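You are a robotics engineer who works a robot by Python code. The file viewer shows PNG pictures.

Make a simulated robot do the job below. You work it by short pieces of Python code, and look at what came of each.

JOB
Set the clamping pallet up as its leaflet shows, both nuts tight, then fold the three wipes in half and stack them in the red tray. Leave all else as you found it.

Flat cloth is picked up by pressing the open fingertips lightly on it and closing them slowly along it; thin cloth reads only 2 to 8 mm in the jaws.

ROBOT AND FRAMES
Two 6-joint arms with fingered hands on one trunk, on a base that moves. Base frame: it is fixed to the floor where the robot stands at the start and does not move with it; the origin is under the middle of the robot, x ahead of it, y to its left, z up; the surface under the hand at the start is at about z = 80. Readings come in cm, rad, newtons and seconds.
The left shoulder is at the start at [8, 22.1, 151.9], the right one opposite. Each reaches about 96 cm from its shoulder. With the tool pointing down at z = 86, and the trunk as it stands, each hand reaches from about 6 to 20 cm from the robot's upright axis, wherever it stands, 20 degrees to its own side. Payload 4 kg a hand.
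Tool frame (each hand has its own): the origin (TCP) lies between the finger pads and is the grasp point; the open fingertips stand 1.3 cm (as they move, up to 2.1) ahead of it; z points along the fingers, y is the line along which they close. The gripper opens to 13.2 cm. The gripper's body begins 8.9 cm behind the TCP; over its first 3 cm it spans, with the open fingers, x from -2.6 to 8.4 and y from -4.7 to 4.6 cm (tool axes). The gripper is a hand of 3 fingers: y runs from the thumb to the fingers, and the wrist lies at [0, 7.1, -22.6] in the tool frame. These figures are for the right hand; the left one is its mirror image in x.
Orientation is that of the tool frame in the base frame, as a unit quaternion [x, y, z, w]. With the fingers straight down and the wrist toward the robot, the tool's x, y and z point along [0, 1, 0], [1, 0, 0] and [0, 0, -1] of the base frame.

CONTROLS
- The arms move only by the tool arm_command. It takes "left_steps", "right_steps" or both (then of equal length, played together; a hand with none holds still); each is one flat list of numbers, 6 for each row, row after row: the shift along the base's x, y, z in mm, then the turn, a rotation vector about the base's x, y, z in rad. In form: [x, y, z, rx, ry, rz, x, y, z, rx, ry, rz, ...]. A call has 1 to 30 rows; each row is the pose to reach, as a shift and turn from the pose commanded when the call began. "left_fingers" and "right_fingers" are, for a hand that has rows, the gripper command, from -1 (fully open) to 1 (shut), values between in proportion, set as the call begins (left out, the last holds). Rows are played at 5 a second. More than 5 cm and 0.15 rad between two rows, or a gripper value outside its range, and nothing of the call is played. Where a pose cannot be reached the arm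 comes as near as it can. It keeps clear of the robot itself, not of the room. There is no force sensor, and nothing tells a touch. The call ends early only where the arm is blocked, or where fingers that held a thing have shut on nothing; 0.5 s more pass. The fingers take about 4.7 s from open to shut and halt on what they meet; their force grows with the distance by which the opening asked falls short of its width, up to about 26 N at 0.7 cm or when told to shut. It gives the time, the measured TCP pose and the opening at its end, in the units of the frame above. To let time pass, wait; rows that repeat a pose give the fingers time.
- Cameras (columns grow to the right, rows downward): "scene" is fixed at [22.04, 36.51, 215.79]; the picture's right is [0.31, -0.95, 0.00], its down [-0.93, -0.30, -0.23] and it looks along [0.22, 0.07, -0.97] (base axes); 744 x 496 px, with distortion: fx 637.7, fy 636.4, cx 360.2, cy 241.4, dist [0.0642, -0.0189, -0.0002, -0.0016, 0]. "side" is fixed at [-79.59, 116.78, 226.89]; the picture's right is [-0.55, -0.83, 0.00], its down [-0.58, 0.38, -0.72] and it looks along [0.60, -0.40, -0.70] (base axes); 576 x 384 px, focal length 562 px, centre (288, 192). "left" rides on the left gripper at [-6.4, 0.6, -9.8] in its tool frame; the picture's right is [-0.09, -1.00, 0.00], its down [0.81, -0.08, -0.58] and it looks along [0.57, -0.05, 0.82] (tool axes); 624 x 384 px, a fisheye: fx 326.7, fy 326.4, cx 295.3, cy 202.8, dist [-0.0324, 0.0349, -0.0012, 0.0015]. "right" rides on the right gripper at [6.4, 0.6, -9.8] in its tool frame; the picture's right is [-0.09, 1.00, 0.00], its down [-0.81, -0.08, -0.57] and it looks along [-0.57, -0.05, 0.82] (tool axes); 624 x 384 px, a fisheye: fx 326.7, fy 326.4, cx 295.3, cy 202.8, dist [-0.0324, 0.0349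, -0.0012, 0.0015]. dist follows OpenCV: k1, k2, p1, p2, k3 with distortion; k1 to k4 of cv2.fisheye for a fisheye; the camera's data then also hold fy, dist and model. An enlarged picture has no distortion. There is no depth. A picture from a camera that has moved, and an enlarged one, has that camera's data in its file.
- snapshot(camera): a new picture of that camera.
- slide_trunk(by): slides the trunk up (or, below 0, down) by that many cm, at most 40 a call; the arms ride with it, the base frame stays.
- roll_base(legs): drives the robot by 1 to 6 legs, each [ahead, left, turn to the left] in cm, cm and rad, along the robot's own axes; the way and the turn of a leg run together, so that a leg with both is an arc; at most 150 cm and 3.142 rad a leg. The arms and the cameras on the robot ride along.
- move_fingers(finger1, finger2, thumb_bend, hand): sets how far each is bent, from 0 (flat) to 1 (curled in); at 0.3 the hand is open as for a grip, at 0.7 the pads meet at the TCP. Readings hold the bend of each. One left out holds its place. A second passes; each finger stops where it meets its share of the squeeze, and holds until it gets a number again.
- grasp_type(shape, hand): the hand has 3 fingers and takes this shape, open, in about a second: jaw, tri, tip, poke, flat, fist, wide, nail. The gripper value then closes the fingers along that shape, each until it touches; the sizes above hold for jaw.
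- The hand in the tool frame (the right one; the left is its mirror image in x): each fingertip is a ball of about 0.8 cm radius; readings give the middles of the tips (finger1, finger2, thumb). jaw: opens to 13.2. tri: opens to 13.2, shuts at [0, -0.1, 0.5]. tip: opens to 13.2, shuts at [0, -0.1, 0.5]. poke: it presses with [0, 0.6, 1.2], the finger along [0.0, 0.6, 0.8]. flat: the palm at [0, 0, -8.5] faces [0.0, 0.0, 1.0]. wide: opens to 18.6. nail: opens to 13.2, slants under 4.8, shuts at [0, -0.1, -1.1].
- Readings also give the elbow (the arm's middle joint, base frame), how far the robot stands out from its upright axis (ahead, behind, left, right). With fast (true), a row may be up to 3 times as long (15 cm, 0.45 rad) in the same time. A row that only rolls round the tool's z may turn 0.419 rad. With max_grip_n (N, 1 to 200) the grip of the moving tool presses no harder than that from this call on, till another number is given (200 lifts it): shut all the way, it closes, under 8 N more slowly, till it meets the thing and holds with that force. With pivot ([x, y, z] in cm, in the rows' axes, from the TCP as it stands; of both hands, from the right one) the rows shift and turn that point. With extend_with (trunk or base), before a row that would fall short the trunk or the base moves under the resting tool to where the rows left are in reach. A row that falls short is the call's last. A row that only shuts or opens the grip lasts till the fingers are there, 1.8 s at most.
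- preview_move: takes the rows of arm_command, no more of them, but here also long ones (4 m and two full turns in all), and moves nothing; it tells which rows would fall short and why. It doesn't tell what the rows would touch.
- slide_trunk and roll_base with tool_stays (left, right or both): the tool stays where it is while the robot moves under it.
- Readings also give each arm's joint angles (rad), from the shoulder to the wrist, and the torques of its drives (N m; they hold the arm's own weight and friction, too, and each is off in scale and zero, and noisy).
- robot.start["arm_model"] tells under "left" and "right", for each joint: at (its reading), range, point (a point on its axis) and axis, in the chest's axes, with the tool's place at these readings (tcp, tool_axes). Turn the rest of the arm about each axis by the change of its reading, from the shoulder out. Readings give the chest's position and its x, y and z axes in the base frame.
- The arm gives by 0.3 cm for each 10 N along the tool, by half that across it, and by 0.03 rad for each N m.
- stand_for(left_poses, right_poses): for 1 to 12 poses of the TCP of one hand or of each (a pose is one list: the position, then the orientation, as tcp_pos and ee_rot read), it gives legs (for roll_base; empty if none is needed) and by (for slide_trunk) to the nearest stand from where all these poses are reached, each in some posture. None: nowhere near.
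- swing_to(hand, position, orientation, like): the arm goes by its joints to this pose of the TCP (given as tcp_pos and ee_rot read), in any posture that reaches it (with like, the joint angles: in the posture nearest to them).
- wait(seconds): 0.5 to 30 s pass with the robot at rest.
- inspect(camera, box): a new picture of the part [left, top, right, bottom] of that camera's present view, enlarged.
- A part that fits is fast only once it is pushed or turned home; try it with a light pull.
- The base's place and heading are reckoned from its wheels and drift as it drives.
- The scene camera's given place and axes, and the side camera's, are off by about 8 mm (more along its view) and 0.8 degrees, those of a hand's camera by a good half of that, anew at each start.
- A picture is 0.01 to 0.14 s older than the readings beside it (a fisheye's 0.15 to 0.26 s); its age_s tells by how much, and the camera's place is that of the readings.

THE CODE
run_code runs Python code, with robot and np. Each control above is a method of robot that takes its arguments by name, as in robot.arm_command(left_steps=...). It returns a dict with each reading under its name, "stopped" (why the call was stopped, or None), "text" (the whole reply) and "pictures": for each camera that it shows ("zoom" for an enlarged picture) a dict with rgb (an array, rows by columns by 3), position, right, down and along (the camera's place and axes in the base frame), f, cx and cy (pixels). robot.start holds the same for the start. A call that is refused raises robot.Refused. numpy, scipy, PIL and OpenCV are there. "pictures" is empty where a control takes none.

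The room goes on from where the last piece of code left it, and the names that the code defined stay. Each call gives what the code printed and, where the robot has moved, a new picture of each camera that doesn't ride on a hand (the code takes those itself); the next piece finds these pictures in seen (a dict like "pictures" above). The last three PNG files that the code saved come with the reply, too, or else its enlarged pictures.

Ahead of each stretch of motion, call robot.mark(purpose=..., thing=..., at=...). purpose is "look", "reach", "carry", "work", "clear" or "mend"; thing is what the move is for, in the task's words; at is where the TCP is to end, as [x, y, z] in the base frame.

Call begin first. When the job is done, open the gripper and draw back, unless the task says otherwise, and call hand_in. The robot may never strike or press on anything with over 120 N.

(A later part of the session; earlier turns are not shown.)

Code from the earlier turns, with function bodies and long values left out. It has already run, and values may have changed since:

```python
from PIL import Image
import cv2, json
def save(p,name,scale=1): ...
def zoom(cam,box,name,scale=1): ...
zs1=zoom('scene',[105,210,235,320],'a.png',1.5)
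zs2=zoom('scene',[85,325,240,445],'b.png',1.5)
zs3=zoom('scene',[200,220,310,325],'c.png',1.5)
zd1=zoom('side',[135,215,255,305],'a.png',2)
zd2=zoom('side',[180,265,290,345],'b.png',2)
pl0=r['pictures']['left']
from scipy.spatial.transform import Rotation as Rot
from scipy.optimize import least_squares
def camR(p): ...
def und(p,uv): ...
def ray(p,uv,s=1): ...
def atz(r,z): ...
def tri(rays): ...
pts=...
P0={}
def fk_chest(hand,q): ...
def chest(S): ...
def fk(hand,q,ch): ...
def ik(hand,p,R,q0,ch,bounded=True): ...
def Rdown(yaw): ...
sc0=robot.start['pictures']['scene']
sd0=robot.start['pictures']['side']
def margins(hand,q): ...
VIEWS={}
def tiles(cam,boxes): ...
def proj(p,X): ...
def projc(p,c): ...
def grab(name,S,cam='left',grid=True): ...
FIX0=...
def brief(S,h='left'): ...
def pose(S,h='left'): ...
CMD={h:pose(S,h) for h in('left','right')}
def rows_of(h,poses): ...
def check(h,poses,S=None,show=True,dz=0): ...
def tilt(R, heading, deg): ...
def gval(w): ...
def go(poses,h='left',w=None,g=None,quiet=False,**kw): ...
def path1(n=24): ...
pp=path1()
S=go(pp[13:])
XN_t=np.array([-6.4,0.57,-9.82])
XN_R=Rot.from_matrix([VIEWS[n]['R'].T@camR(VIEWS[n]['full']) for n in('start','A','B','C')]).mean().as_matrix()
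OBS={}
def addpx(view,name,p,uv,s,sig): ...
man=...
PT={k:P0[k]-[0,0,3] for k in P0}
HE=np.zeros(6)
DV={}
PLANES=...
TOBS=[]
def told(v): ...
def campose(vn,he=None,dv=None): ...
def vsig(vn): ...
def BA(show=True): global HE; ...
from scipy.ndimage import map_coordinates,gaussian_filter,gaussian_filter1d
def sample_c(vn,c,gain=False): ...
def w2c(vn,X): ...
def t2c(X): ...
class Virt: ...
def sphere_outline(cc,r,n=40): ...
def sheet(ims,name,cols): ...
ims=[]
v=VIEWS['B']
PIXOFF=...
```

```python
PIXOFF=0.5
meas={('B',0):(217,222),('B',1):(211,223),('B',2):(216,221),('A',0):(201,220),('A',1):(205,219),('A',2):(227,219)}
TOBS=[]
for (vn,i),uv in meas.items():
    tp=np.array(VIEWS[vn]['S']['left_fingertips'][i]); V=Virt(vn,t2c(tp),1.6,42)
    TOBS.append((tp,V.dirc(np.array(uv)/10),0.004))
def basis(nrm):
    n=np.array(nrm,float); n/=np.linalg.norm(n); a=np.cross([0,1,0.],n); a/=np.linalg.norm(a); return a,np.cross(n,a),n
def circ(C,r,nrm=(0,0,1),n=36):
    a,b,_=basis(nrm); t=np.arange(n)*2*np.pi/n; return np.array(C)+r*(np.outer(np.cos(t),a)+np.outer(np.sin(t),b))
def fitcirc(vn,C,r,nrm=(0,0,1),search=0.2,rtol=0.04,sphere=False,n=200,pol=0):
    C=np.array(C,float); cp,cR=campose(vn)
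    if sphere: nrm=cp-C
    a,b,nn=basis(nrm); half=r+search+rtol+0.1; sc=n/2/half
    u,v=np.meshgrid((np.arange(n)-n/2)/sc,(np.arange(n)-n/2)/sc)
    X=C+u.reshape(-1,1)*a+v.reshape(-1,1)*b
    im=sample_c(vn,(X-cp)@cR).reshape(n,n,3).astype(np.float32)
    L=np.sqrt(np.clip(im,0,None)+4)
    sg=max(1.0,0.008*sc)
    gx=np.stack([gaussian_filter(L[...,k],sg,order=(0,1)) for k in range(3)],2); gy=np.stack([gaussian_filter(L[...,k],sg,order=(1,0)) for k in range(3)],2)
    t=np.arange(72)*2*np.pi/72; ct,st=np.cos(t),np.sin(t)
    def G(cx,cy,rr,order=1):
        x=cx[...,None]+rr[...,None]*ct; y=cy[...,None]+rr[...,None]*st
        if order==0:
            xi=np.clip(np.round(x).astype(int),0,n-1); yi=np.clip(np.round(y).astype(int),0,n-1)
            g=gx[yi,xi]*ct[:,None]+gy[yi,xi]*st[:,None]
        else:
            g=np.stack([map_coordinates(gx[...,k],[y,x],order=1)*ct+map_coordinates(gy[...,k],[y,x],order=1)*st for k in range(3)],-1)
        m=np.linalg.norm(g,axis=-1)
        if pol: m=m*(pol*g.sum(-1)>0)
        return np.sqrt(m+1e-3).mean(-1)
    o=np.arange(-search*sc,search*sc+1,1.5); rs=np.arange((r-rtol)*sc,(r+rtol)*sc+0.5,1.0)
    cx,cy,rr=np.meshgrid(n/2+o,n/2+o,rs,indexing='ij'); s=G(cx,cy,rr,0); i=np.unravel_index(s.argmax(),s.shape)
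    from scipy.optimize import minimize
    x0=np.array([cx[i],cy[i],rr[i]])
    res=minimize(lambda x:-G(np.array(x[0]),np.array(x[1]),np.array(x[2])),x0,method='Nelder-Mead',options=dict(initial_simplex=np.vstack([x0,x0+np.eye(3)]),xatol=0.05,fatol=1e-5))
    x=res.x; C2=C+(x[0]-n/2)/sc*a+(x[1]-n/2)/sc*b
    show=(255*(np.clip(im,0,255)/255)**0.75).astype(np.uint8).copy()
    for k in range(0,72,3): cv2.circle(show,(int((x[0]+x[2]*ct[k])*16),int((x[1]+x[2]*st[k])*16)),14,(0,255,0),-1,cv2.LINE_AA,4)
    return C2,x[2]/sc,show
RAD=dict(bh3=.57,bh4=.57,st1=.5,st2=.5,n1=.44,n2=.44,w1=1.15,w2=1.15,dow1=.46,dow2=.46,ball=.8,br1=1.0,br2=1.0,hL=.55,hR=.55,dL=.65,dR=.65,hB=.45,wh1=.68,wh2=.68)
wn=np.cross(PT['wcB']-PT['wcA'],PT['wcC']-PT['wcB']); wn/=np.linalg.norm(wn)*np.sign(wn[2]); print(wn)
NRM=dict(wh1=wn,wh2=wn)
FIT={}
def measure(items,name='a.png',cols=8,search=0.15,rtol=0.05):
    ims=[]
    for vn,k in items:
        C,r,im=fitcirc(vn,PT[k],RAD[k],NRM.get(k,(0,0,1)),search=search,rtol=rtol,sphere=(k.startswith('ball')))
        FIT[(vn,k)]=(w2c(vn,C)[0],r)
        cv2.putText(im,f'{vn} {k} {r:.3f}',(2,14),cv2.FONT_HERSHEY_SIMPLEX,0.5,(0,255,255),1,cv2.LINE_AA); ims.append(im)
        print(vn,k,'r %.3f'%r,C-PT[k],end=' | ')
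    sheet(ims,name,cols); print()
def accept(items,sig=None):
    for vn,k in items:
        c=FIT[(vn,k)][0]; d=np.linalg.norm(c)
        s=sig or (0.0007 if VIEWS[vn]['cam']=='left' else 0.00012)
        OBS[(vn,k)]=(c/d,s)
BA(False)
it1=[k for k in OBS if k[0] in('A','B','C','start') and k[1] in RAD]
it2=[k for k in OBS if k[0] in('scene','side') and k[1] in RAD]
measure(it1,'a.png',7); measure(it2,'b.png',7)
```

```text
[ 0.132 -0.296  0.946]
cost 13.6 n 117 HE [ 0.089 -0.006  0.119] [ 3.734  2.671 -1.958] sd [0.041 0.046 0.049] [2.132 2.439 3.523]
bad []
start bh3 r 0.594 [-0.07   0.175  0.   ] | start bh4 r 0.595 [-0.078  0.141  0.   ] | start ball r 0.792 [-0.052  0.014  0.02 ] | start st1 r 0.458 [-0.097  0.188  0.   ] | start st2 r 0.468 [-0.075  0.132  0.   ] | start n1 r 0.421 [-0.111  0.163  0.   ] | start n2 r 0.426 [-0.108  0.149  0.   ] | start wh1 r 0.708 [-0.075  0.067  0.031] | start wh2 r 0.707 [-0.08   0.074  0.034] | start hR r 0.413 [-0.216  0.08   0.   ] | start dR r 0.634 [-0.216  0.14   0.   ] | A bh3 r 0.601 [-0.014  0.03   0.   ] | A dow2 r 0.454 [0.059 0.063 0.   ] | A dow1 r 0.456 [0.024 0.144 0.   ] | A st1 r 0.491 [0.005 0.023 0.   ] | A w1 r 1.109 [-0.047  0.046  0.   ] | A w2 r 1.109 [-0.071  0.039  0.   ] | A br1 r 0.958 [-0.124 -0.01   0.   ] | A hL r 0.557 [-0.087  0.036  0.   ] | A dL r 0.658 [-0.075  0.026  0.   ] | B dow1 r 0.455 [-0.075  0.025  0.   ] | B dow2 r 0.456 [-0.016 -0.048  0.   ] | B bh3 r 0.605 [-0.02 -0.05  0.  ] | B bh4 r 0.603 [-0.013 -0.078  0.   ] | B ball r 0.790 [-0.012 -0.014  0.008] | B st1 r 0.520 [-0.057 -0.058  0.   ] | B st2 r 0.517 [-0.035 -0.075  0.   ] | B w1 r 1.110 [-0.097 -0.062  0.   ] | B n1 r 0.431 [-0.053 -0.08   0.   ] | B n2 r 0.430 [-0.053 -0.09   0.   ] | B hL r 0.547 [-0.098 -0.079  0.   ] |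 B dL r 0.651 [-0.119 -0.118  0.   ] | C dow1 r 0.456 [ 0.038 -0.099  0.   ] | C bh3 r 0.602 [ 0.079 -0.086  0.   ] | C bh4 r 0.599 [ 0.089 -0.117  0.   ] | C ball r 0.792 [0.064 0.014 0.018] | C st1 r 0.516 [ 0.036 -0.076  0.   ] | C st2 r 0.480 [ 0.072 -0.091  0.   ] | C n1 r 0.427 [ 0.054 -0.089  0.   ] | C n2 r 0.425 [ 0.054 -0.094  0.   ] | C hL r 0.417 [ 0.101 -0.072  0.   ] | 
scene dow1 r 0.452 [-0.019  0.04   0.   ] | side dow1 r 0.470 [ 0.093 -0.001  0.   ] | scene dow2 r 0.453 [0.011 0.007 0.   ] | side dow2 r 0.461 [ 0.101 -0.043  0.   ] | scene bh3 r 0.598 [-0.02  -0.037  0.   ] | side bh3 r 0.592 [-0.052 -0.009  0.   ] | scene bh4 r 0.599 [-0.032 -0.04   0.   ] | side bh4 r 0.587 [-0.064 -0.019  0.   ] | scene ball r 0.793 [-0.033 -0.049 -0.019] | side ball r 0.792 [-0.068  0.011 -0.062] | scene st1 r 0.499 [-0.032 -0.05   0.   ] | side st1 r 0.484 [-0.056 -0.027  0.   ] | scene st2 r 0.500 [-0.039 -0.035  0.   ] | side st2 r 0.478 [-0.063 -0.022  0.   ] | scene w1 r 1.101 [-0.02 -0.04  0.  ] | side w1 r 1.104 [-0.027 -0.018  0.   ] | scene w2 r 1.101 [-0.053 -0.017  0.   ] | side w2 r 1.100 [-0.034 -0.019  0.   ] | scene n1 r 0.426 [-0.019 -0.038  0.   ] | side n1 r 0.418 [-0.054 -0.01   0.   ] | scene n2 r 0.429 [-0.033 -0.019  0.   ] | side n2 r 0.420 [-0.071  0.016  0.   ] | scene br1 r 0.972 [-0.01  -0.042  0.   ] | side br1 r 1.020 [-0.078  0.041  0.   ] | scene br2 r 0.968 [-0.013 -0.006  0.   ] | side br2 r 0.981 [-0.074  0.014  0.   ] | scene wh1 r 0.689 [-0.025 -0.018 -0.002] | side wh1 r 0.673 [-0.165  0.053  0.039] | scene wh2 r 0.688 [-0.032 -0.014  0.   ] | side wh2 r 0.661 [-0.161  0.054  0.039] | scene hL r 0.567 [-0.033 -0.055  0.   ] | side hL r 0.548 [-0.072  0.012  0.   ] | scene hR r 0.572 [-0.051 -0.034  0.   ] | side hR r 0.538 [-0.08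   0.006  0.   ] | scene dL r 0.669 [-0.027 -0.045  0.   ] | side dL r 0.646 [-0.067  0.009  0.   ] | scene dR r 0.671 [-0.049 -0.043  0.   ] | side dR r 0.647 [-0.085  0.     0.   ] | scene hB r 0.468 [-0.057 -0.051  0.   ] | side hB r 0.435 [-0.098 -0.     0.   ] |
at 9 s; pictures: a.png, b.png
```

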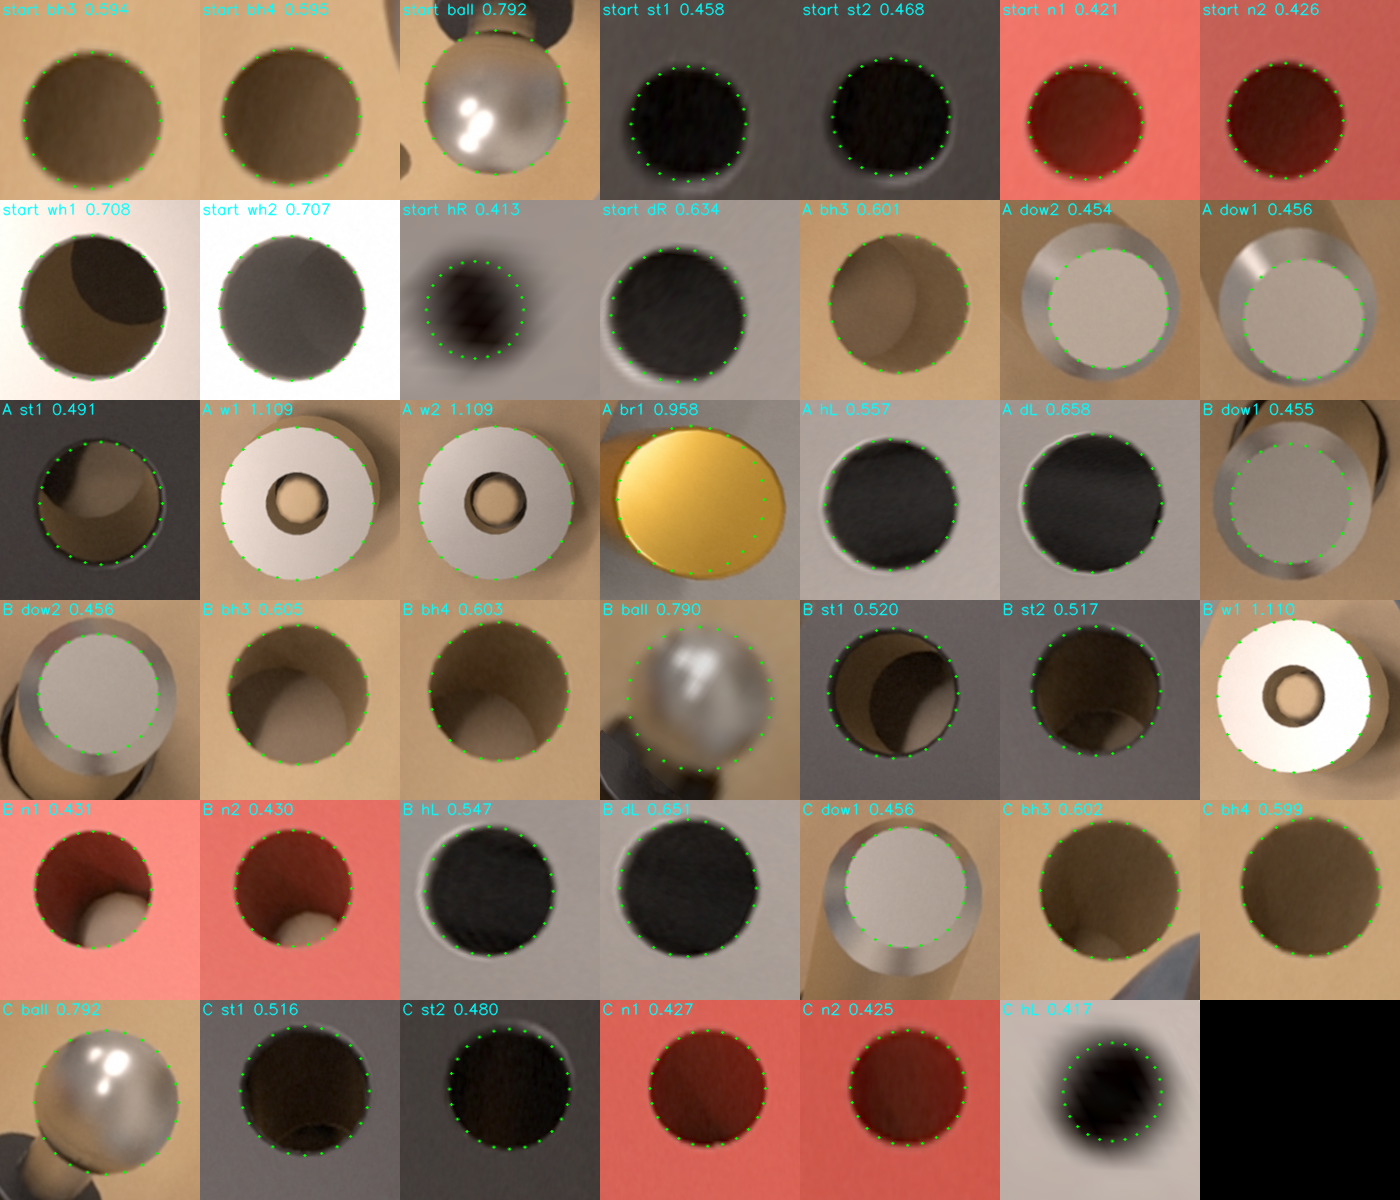

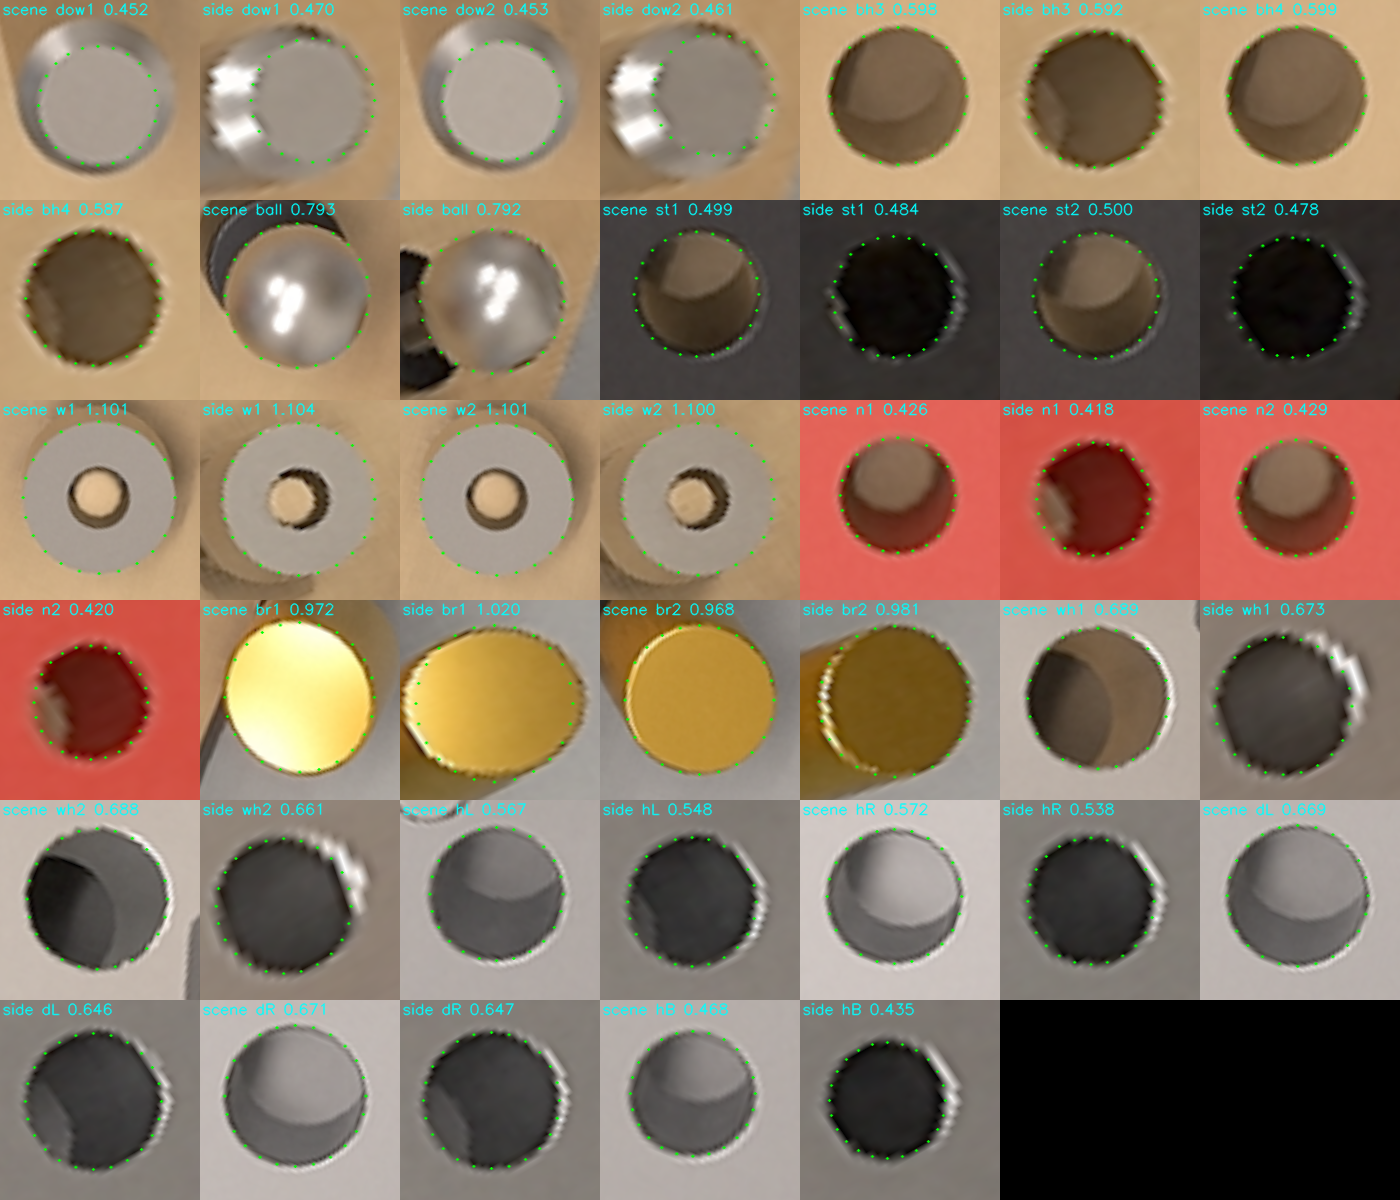

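```python
for k in list(OBS):
    if k[0] in('A','B','C','start'): del OBS[k]
for k,v in pts.items():
    for p,uv,s in v[:2]:
        vn='scene' if p['position'][2]<220 else 'side'
        addpx(vn,k,p,np.array(uv)+0.5*s+0.5,s,2.0)
accept([k for k in it1 if k not in(('start','hR'),('C','hL'),('A','br1'),('B','ball'))])
accept([k for k in it2 if k[1]!='br1'])
for k in OBS:
    if k[1] in('st1','st2','hL','dL','dR','hR','hB','wh1','wh2') and k[0] not in('scene',): OBS[k]=(OBS[k][0],OBS[k][1]*1.5)
BA()
```

```text
cost 11.5 n 99 HE [ 0.09  -0.04   0.108] [ 1.388  1.787 -0.733] sd [0.034 0.038 0.048] [1.501 1.575 3.408]
bad []
A [-0.014  0.032  0.005] [ 0.408 -0.86   2.273]
B [ 0.034 -0.045  0.005] [-0.334  0.142 -1.897]
C [-0.023  0.015 -0.001] [ 0.246  0.215 -0.443]
scene [ 0.67  -0.706  0.814] [-0.767 -9.503 -0.794]
side [ 0.434 -0.436 -0.777] [ 3.451  0.33  -7.212]
start [ 0.141 -0.402 -0.012] [0.035 0.478 2.227]
ball [43.685 74.254 84.24 ] [0.08  0.088 0.082]
bcA [37.896 95.344 81.624] [0.074 0.071 0.089]
bcB [24.138 89.466 81.625] [0.078 0.072 0.089]
bh3 [39.918 83.088 81.626] [0.052 0.053 0.088]
bh4 [41.8   78.672 81.626] [0.066 0.07  0.088]
br1 [43.078 84.324 83.549] [0.092 0.08  0.155]
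br2 [47.487 76.15  83.61 ] [0.088 0.089 0.093]
dL [13.021 77.049 82.046] [0.106 0.094 0.092]
dR [12.742 72.658 82.047] [0.115 0.107 0.092]
dow1 [36.166 91.928 84.755] [0.035 0.035 0.077]
dow2 [38.044 87.508 84.754] [0.041 0.041 0.08 ]
hB [17.672 74.543 82.046] [0.096 0.091 0.092]
hL [13.542 85.231 82.045] [0.093 0.077 0.092]
hR [12.215 64.479 82.047] [0.136 0.134 0.092]
n1 [30.957 79.387 83.451] [0.053 0.058 0.082]
n2 [32.916 74.786 83.451] [0.065 0.075 0.082]
pc1 [20.107 86.835 82.046] [0.085 0.075 0.092]
pc2 [18.53  61.942 82.045] [0.137 0.143 0.092]
pc3 [ 5.626 62.778 82.045] [0.168 0.16  0.092]
pc4 [ 7.203 87.69  82.045] [0.128 0.107 0.092]
sL [13.315 82.219 87.646] [0.111 0.095 0.112]
sR [12.401 67.453 87.646] [0.14  0.133 0.112]
st1 [32.625 87.707 82.832] [0.035 0.036 0.084]
st2 [36.34  78.972 82.832] [0.055 0.062 0.084]
w1 [27.235 88.129 82.951] [0.042 0.039 0.085]
w2 [28.997 83.987 82.95 ] [0.044 0.045 0.088]
wcA [37.697 66.995 85.271] [0.111 0.118 0.152]
wcB [32.022 58.978 83.631] [0.131 0.146 0.159]
wcC [36.36  56.226 82.128] [0.141 0.158 0.169]
wh1 [38.3   63.398 84.098] [0.104 0.123 0.09 ]
wh2 [35.798 59.864 83.323] [0.115 0.136 0.095]
at 9 s; pictures: none, as the robot has not moved
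```

```python
def seg(a,b,step=3.0,rstep=0.14,n=None):
    (p0,R0),(p1,R1)=a,b; p0=np.array(p0,float); p1=np.array(p1,float)
    rv=Rot.from_matrix(R1@R0.T).as_rotvec()
    n=n or max(1,int(np.ceil(max(np.linalg.norm(p1-p0)/step,np.linalg.norm(rv)/rstep)-1e-6)))
    return [(p0+(p1-p0)*i/n,Rot.from_rotvec(rv*i/n).as_matrix()@R0) for i in range(1,n+1)]
def via(h,*ws):
    a=CMD[h]; out=[]
    for w in ws:
        out+=seg(a,w[:2],*(w[2:])); a=w[:2]
    return out
def bez(a,b,up0,up1,n=None,step=4.0,rstep=0.14):
    """flowing path: leaves a along up0, comes into b from up1"""
    (p0,R0),(p1,R1)=a,b; p0=np.array(p0,float); p1=np.array(p1,float)
    u0=np.array(up0,float) if np.ndim(up0) else np.array([0,0,up0]); u1=np.array(up1,float) if np.ndim(up1) else np.array([0,0,up1])
    rv=Rot.from_matrix(R1@R0.T).as_rotvec()
    def mk(n):
        out=[]
        for i in range(1,n+1):
            s=i/n; t=0.6*s+0.4*(3*s*s-2*s**3)
            p=(1-t)**3*p0+3*(1-t)**2*t*(p0+u0)+3*(1-t)*t*t*(p1+u1)+t**3*p1
            out.append((p,Rot.from_rotvec(rv*t).as_matrix()@R0))
        return out
    if n: return mk(n)
    for n in range(2,60):
        o=mk(n); q=[(p0,R0)]+o
        if max(np.linalg.norm(x[0]-y[0]) for x,y in zip(q[1:],q[:-1]))<=step and max(Rot.from_matrix(x[1]@y[1].T).magnitude() for x,y in zip(q[1:],q[:-1]))<=rstep: return o
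def hold(h='left',n=1): return [CMD[h]]*n
YP=np.degrees(np.arctan2(*(PT['hL']-PT['hR'])[[1,0]]))+90; print('pallet yaw',YP)
RP=Rdown(YP)
def grabat(name,S,Xs=(),Ts=(),cam='left',box=110):
    """full picture plus sharp tiles around world points Xs and tool points Ts"""
    v=grab(name,S,cam,grid=False); cs=[w2c(name,X)[0] for X in Xs]+[t2c(X)[0] for X in Ts]; bx=[]
    for c in cs:
        u=projc(v['full'],c[None])[0]
        if not(0<u[0]<624 and 0<u[1]<384): continue
        if any(abs(u[0]-b[0]-box/2)<box*0.22 and abs(u[1]-b[1]-box/2)<box*0.22 for b in bx): continue
        x=np.clip(u[0]-box/2,0,624-box); y=np.clip(u[1]-box/2,0,384-box); bx.append([x,y,x+box,y+box])
    v['tiles']=tiles(cam,bx); return v
tgt=PT['dow1']-0.3*RP[:,1]; tgt[2]=84.3
ps=via('left',(tgt+[0,0,3.2],RP,2.0),(tgt,RP,1.1))
print(robot.preview_move(left_steps=rows_of('left',ps))['text'])
S=go(ps)
v=grabat('D',S,[PT['dow1'],PT['dow1']-[0,0,3],PT['dow2'],PT['bh3'],PT['bh4'],PT['n1'],PT['n2'],PT['ball']]); save(v['full'],'a.png',2)
measure([('D','dow1')],'b.png')
V=Virt('D',t2c([0,0,0.5]),3.5,900).gamma(0.7); V.dots(t2c([0,0.3,-0.45]),r=3); Image.fromarray(V.im).save('b.png')
```

```text
pallet yaw 176.34215307398028
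every row is in reach
left fingertips at the last pose, as now bent (base frame): [[33.9, 93.2, 83.9], [33.8, 90.8, 83.9], [38.9, 91.7, 84.0]]
t 11.1 stop None pos [36.37 91.9  84.44] dp [-0.095 -0.009  0.14 ] dR [-0.003  0.    -0.001] w 3.46 chestz 151.86
   q [0.878, 0.548, 0.0, 0.696, 0.714, -0.923, 1.847] tq [1.07, 26.13, -1.34, 7.36, 0.13, 0.01, 0.01] tips [[-1.19, 2.48, 0.44], [1.18, 2.45, 0.57], [-0.02, -2.64, 0.41]]
grab D 0.6 s
D dow1 r 0.454 [-0.031 -0.055  0.   ] |
at 11 s; pictures: scene, side, a.png, b.png
```

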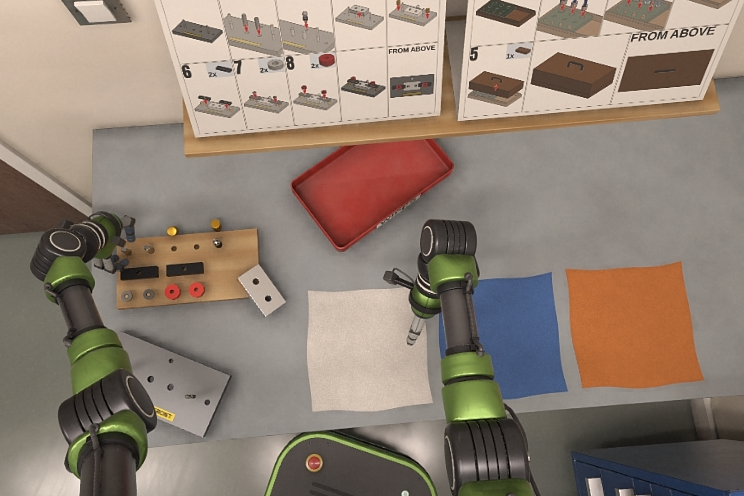

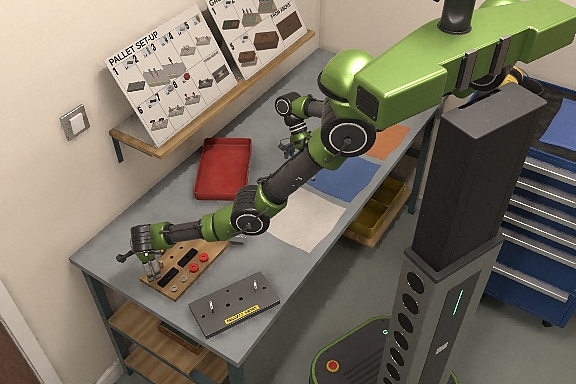

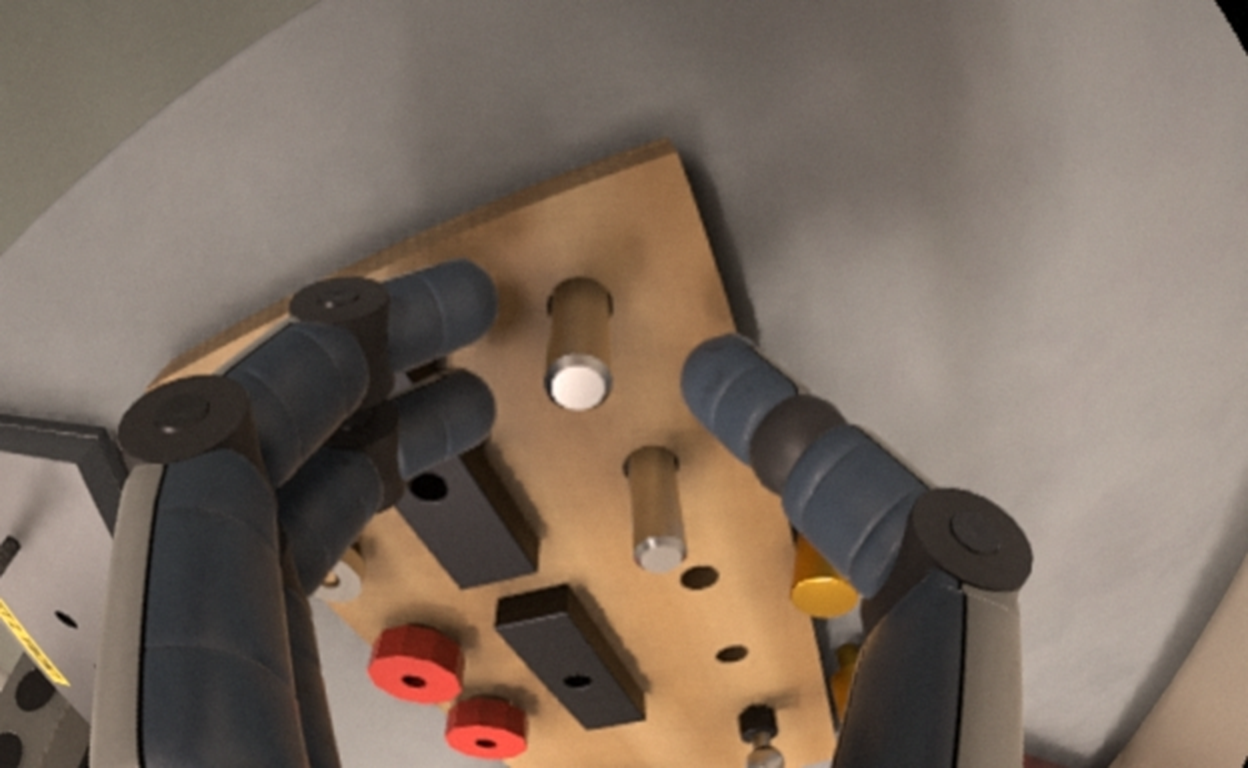

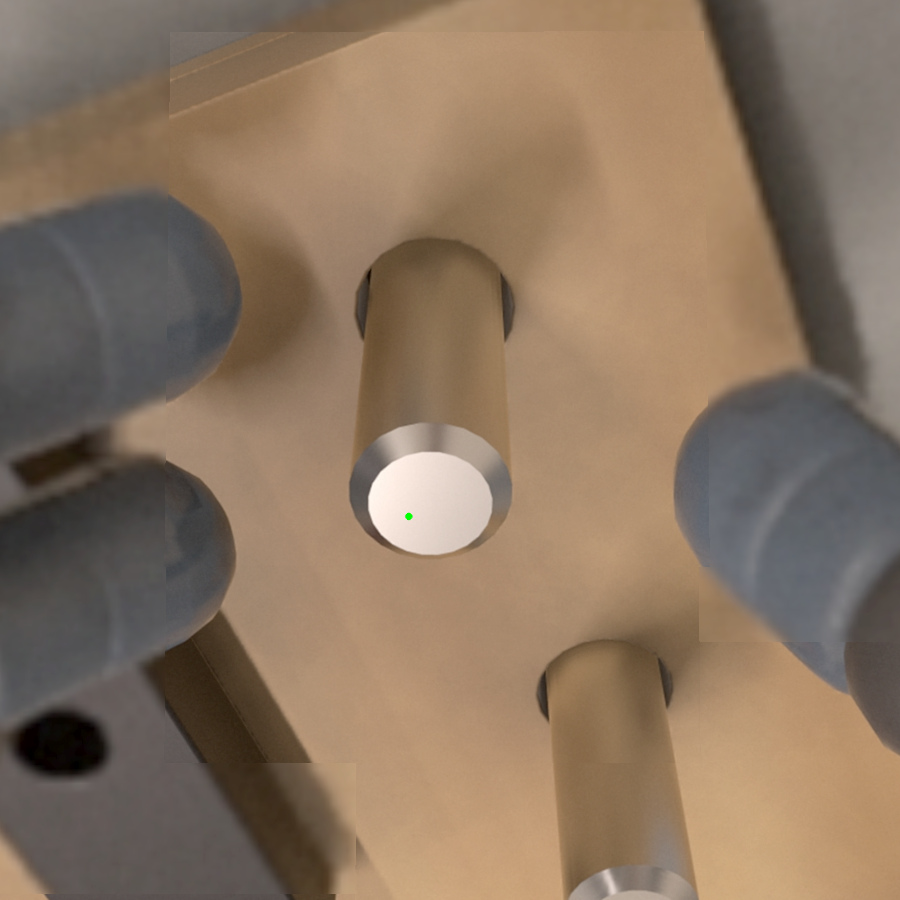

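```python
itD=[('D',k) for k in('dow1','dow2','bh3','bh4','n1','n2')]
measure(itD,'c.png',6); accept(itD); BA(False)
def truetool(vn):
    p,R=told(VIEWS[vn]); dv=DV.get(vn,np.zeros(6)); return p+dv[:3],Rot.from_rotvec(dv[3:]).as_matrix()@R
def w2t(vn,X): p,R=truetool(vn); return (np.array(X)-p)@R
print(DV['D'],'dowel in tool',w2t('D',PT['dow1']))
S=go([(CMD['left'][0]+[0.08,0,-0.05],RP)],g=1,max_grip_n=15)
v=grabat('E',S,[PT['dow1'],PT['dow1']-[0,0,3],PT['dow2'],PT['bh3']],[[0,1.5,0.5],[0,-1.5,0.5]]); save(v['full'],'a.png',2)
V=Virt('E',t2c([0,0,0.5]),3.5,900).gamma(0.7); V.dots(t2c([0,0.3,-0.45]),r=3); Image.fromarray(V.im).save('b.png')
```

```text
D dow1 r 0.454 [-0.031 -0.055  0.   ] | D dow2 r 0.452 [-0.026 -0.079  0.   ] | D bh3 r 0.600 [-0.028 -0.099  0.   ] | D bh4 r 0.598 [-0.031 -0.118  0.   ] | D n1 r 0.429 [-0.089 -0.144  0.   ] | D n2 r 0.426 [-0.084 -0.169  0.   ] | 
cost 12.4 n 105 HE [ 0.098 -0.036  0.114] [ 1.757  1.739 -0.818] sd [0.032 0.036 0.047] [1.326 1.465 3.379]
bad []
[ 0.019  0.007 -0.03   0.001 -0.     0.001] dowel in tool [-0.072  0.154 -0.382]
t 13.6 stop None pos [36.45 91.9  84.38] dp [-0.095 -0.009  0.13 ] dR [-0.003  0.    -0.001] w 0.0 chestz 151.86
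   q [0.878, 0.55, 0.0, 0.689, 0.717, -0.92, 1.845] tq [1.63, 24.98, -1.25, 6.63, 0.13, -0.1, 0.01] tips [[-1.2, 0.71, 0.37], [1.24, 0.54, 0.45], [-0.11, -0.3, 0.16]]
grab E 0.7 s
at 14 s; pictures: scene, side, c.png, a.png, b.png
```

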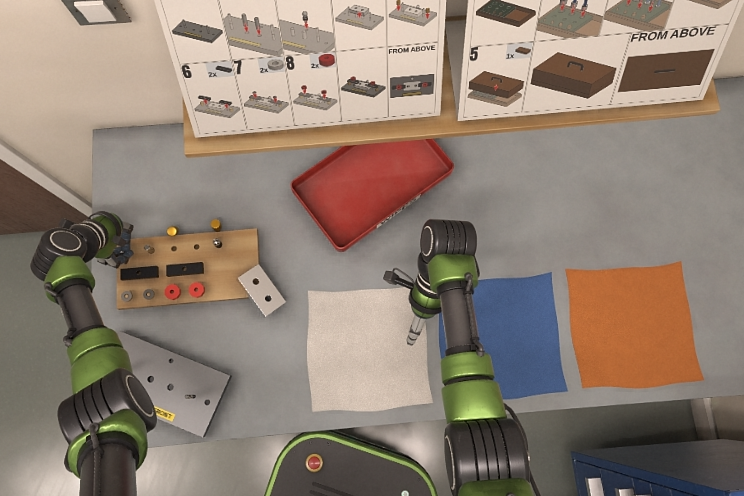

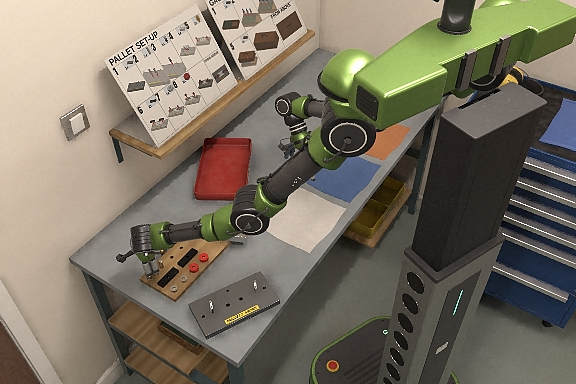

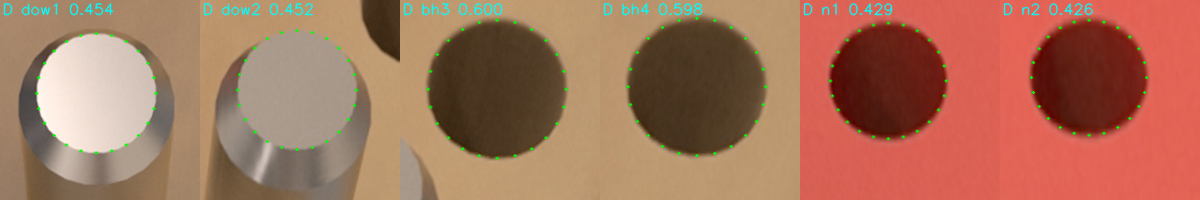

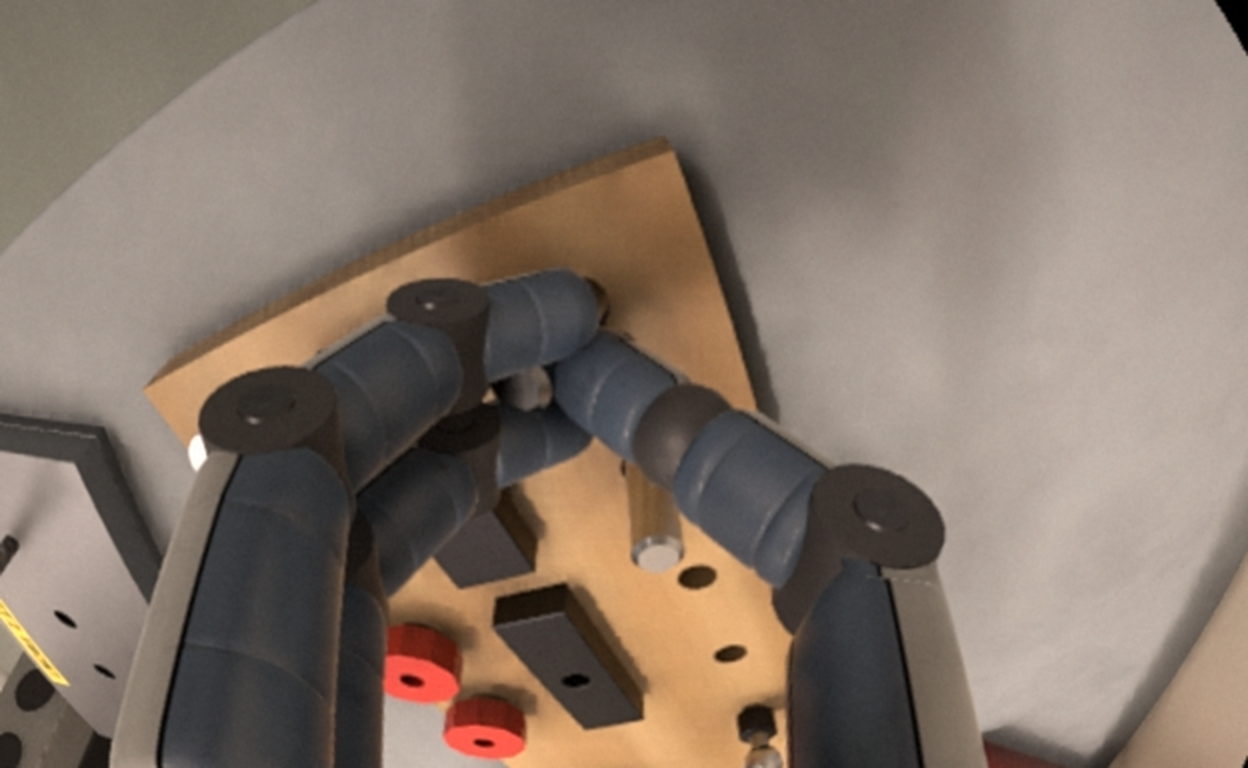

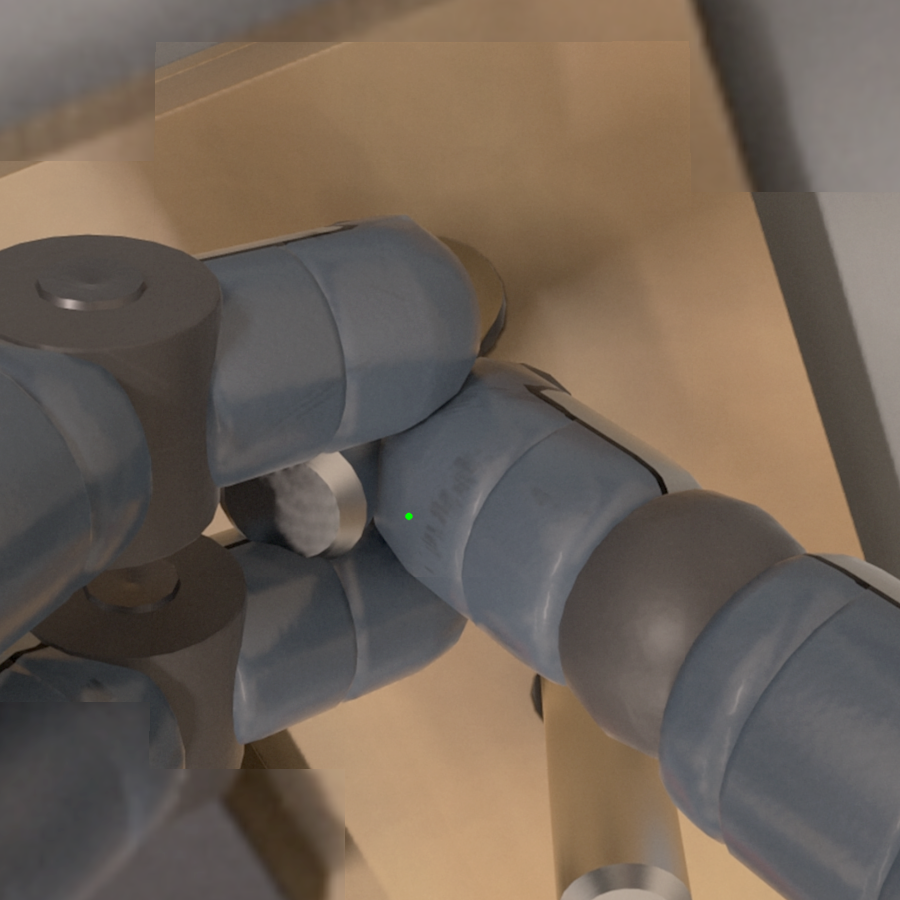

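```python
print(S['text'])
def fproj(cam,X):
    p,R=campose(cam); return projc(VIEWS[cam]['full'],(np.array(X,float).reshape(-1,3)-p)@R)
def fzoom(cam,X,name=None,w=60,scale=1.5):
    u=fproj(cam,X)[0]; h=w*2/3
    p=robot.inspect(camera=cam,box=[int(u[0]-w/2),int(u[1]-h/2),int(u[0]+w/2),int(u[1]+h/2)])['pictures']['zoom']
    if name: save(p,name,scale)
    return p
fzoom('side',PT['dow1'],'a.png',50,2); fzoom('scene',PT['dow1'],'b.png',70)
measure([('E','dow2'),('E','bh3')],'c.png',2)
```

```text
time_s: 13.6
left_tcp_pos: [36.45, 91.9, 84.38]
left_ee_rot: [-0.684, 0.73, -0.001, -0.001]
left_width: 0.0
left_shape: jaw
left_bend: [0.71, 0.72, 0.71]
left_fingertips: [[-1.2, 0.71, 0.37], [1.24, 0.54, 0.45], [-0.11, -0.3, 0.16]]
left_joint angles: [0.878, 0.55, 0.0, 0.689, 0.717, -0.92, 1.845]
left_joint torques: [1.63, 24.98, -1.25, 6.63, 0.13, -0.1, 0.01]
left_elbow: [9.2, 68.3, 121.9]
right_tcp_pos: [43.35, 29.33, 92.51]
right_ee_rot: [0.706, 0.708, -0.002, -0.001]
right_width: 13.2
right_shape: jaw
right_bend: [0.3, 0.3, 0.3]
right_fingertips: [[1.2, 7.37, 0.5], [-1.27, 7.41, 0.46], [0.04, -7.49, 0.37]]
right_joint angles: [-0.387, 0.702, 0.0, 0.672, 0.272, -2.019, 0.424]
right_joint torques: [0.47, 19.08, 1.25, 5.66, 0.28, -0.45, -0.03]
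right_elbow: [19.8, 16.8, 125.7]
left joints allow a turn about the tool's z of: [0.349, -0.698]
trunk travel left (down, up): [-77.1, 6.9]
robot x, y, heading: [-13.21, 28.64, -0.004]
stands out: [70.0, 29.0, 72.0, 31.0]
chest position: [-12.85, 28.84, 151.86]
chest axes: [[1.0, 0.0015, -0.0031], [-0.0015, 1.0, -0.0018], [0.0031, 0.0018, 1.0]]
E dow2 r 0.447 [-0.013  0.054  0.   ] | E bh3 r 0.596 [-0.021  0.047  0.   ] |
at 14 s; pictures: a.png, b.png, c.png
```

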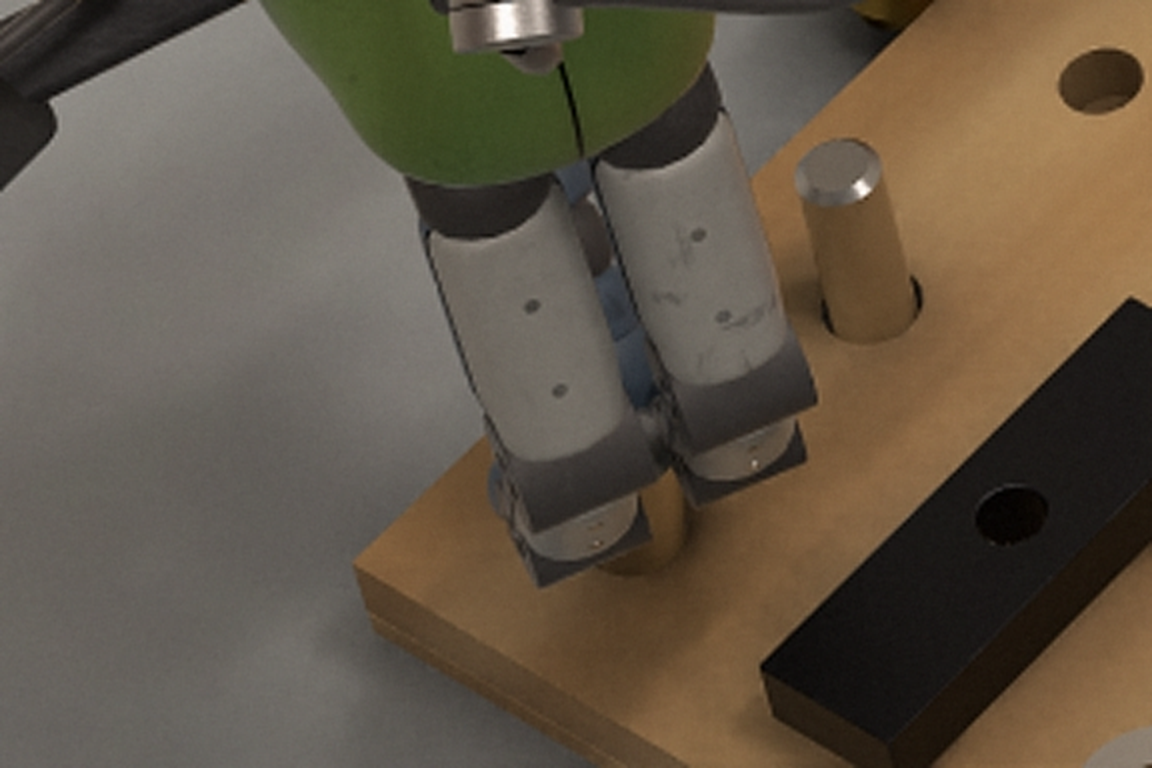

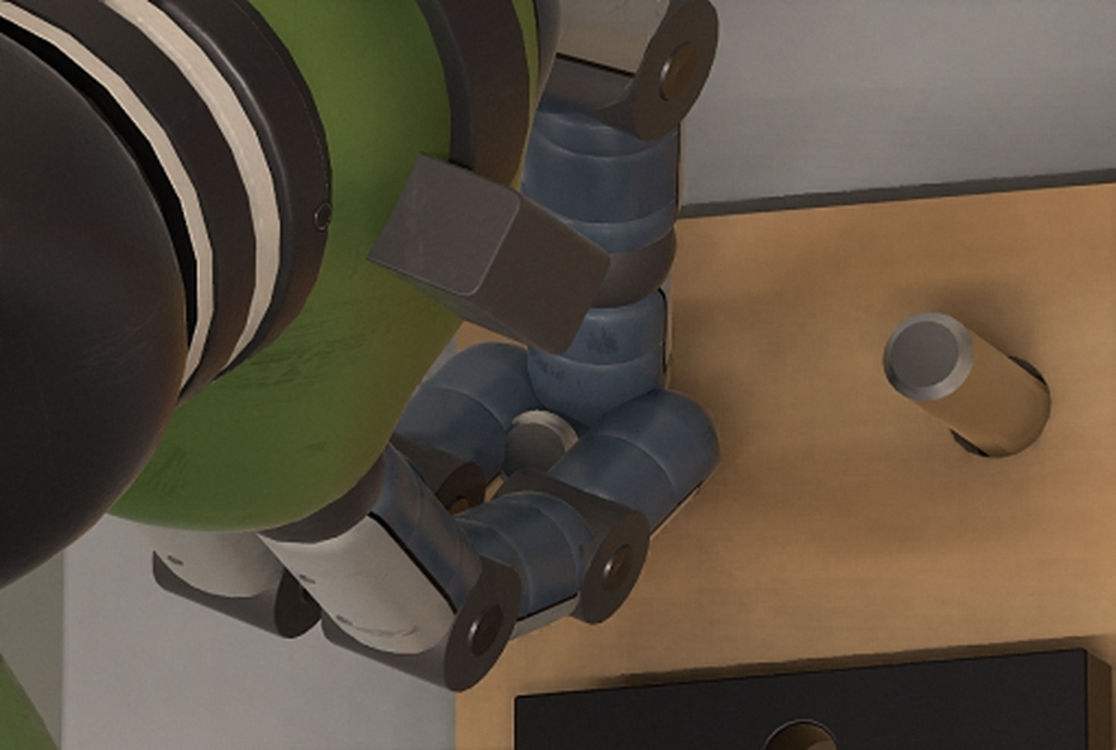

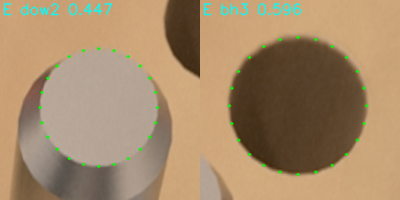

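```python
robot.mark(purpose='mend',thing='first dowel',at=list(CMD['left'][0]))
S=go(hold(),w=3.6)
v=grabat('F',S,[PT['dow1'],PT['dow1']-[0,0,3],PT['dow2'],PT['bh3']],[[0,1.5,0.5],[0,-1.5,0.5]]); save(v['full'],'a.png',2)
V=Virt('F',t2c([0,0,0.5]),3.5,900).gamma(0.7); Image.fromarray(V.im).save('b.png')
```

```text
t 15.0 stop None pos [36.45 91.86 84.37] dp [-0.095 -0.049  0.12 ] dR [-0.003  0.    -0.001] w 4.03 chestz 151.86
   q [0.878, 0.55, 0.0, 0.689, 0.717, -0.922, 1.845] tq [2.38, 25.33, -1.25, 6.89, -0.09, -0.08, 0.0] tips [[-1.2, 3.12, 0.55], [1.18, 2.92, 0.52], [0.04, -2.69, 0.44]]
grab F 0.6 s
at 15 s; pictures: scene, side, a.png, b.png
```

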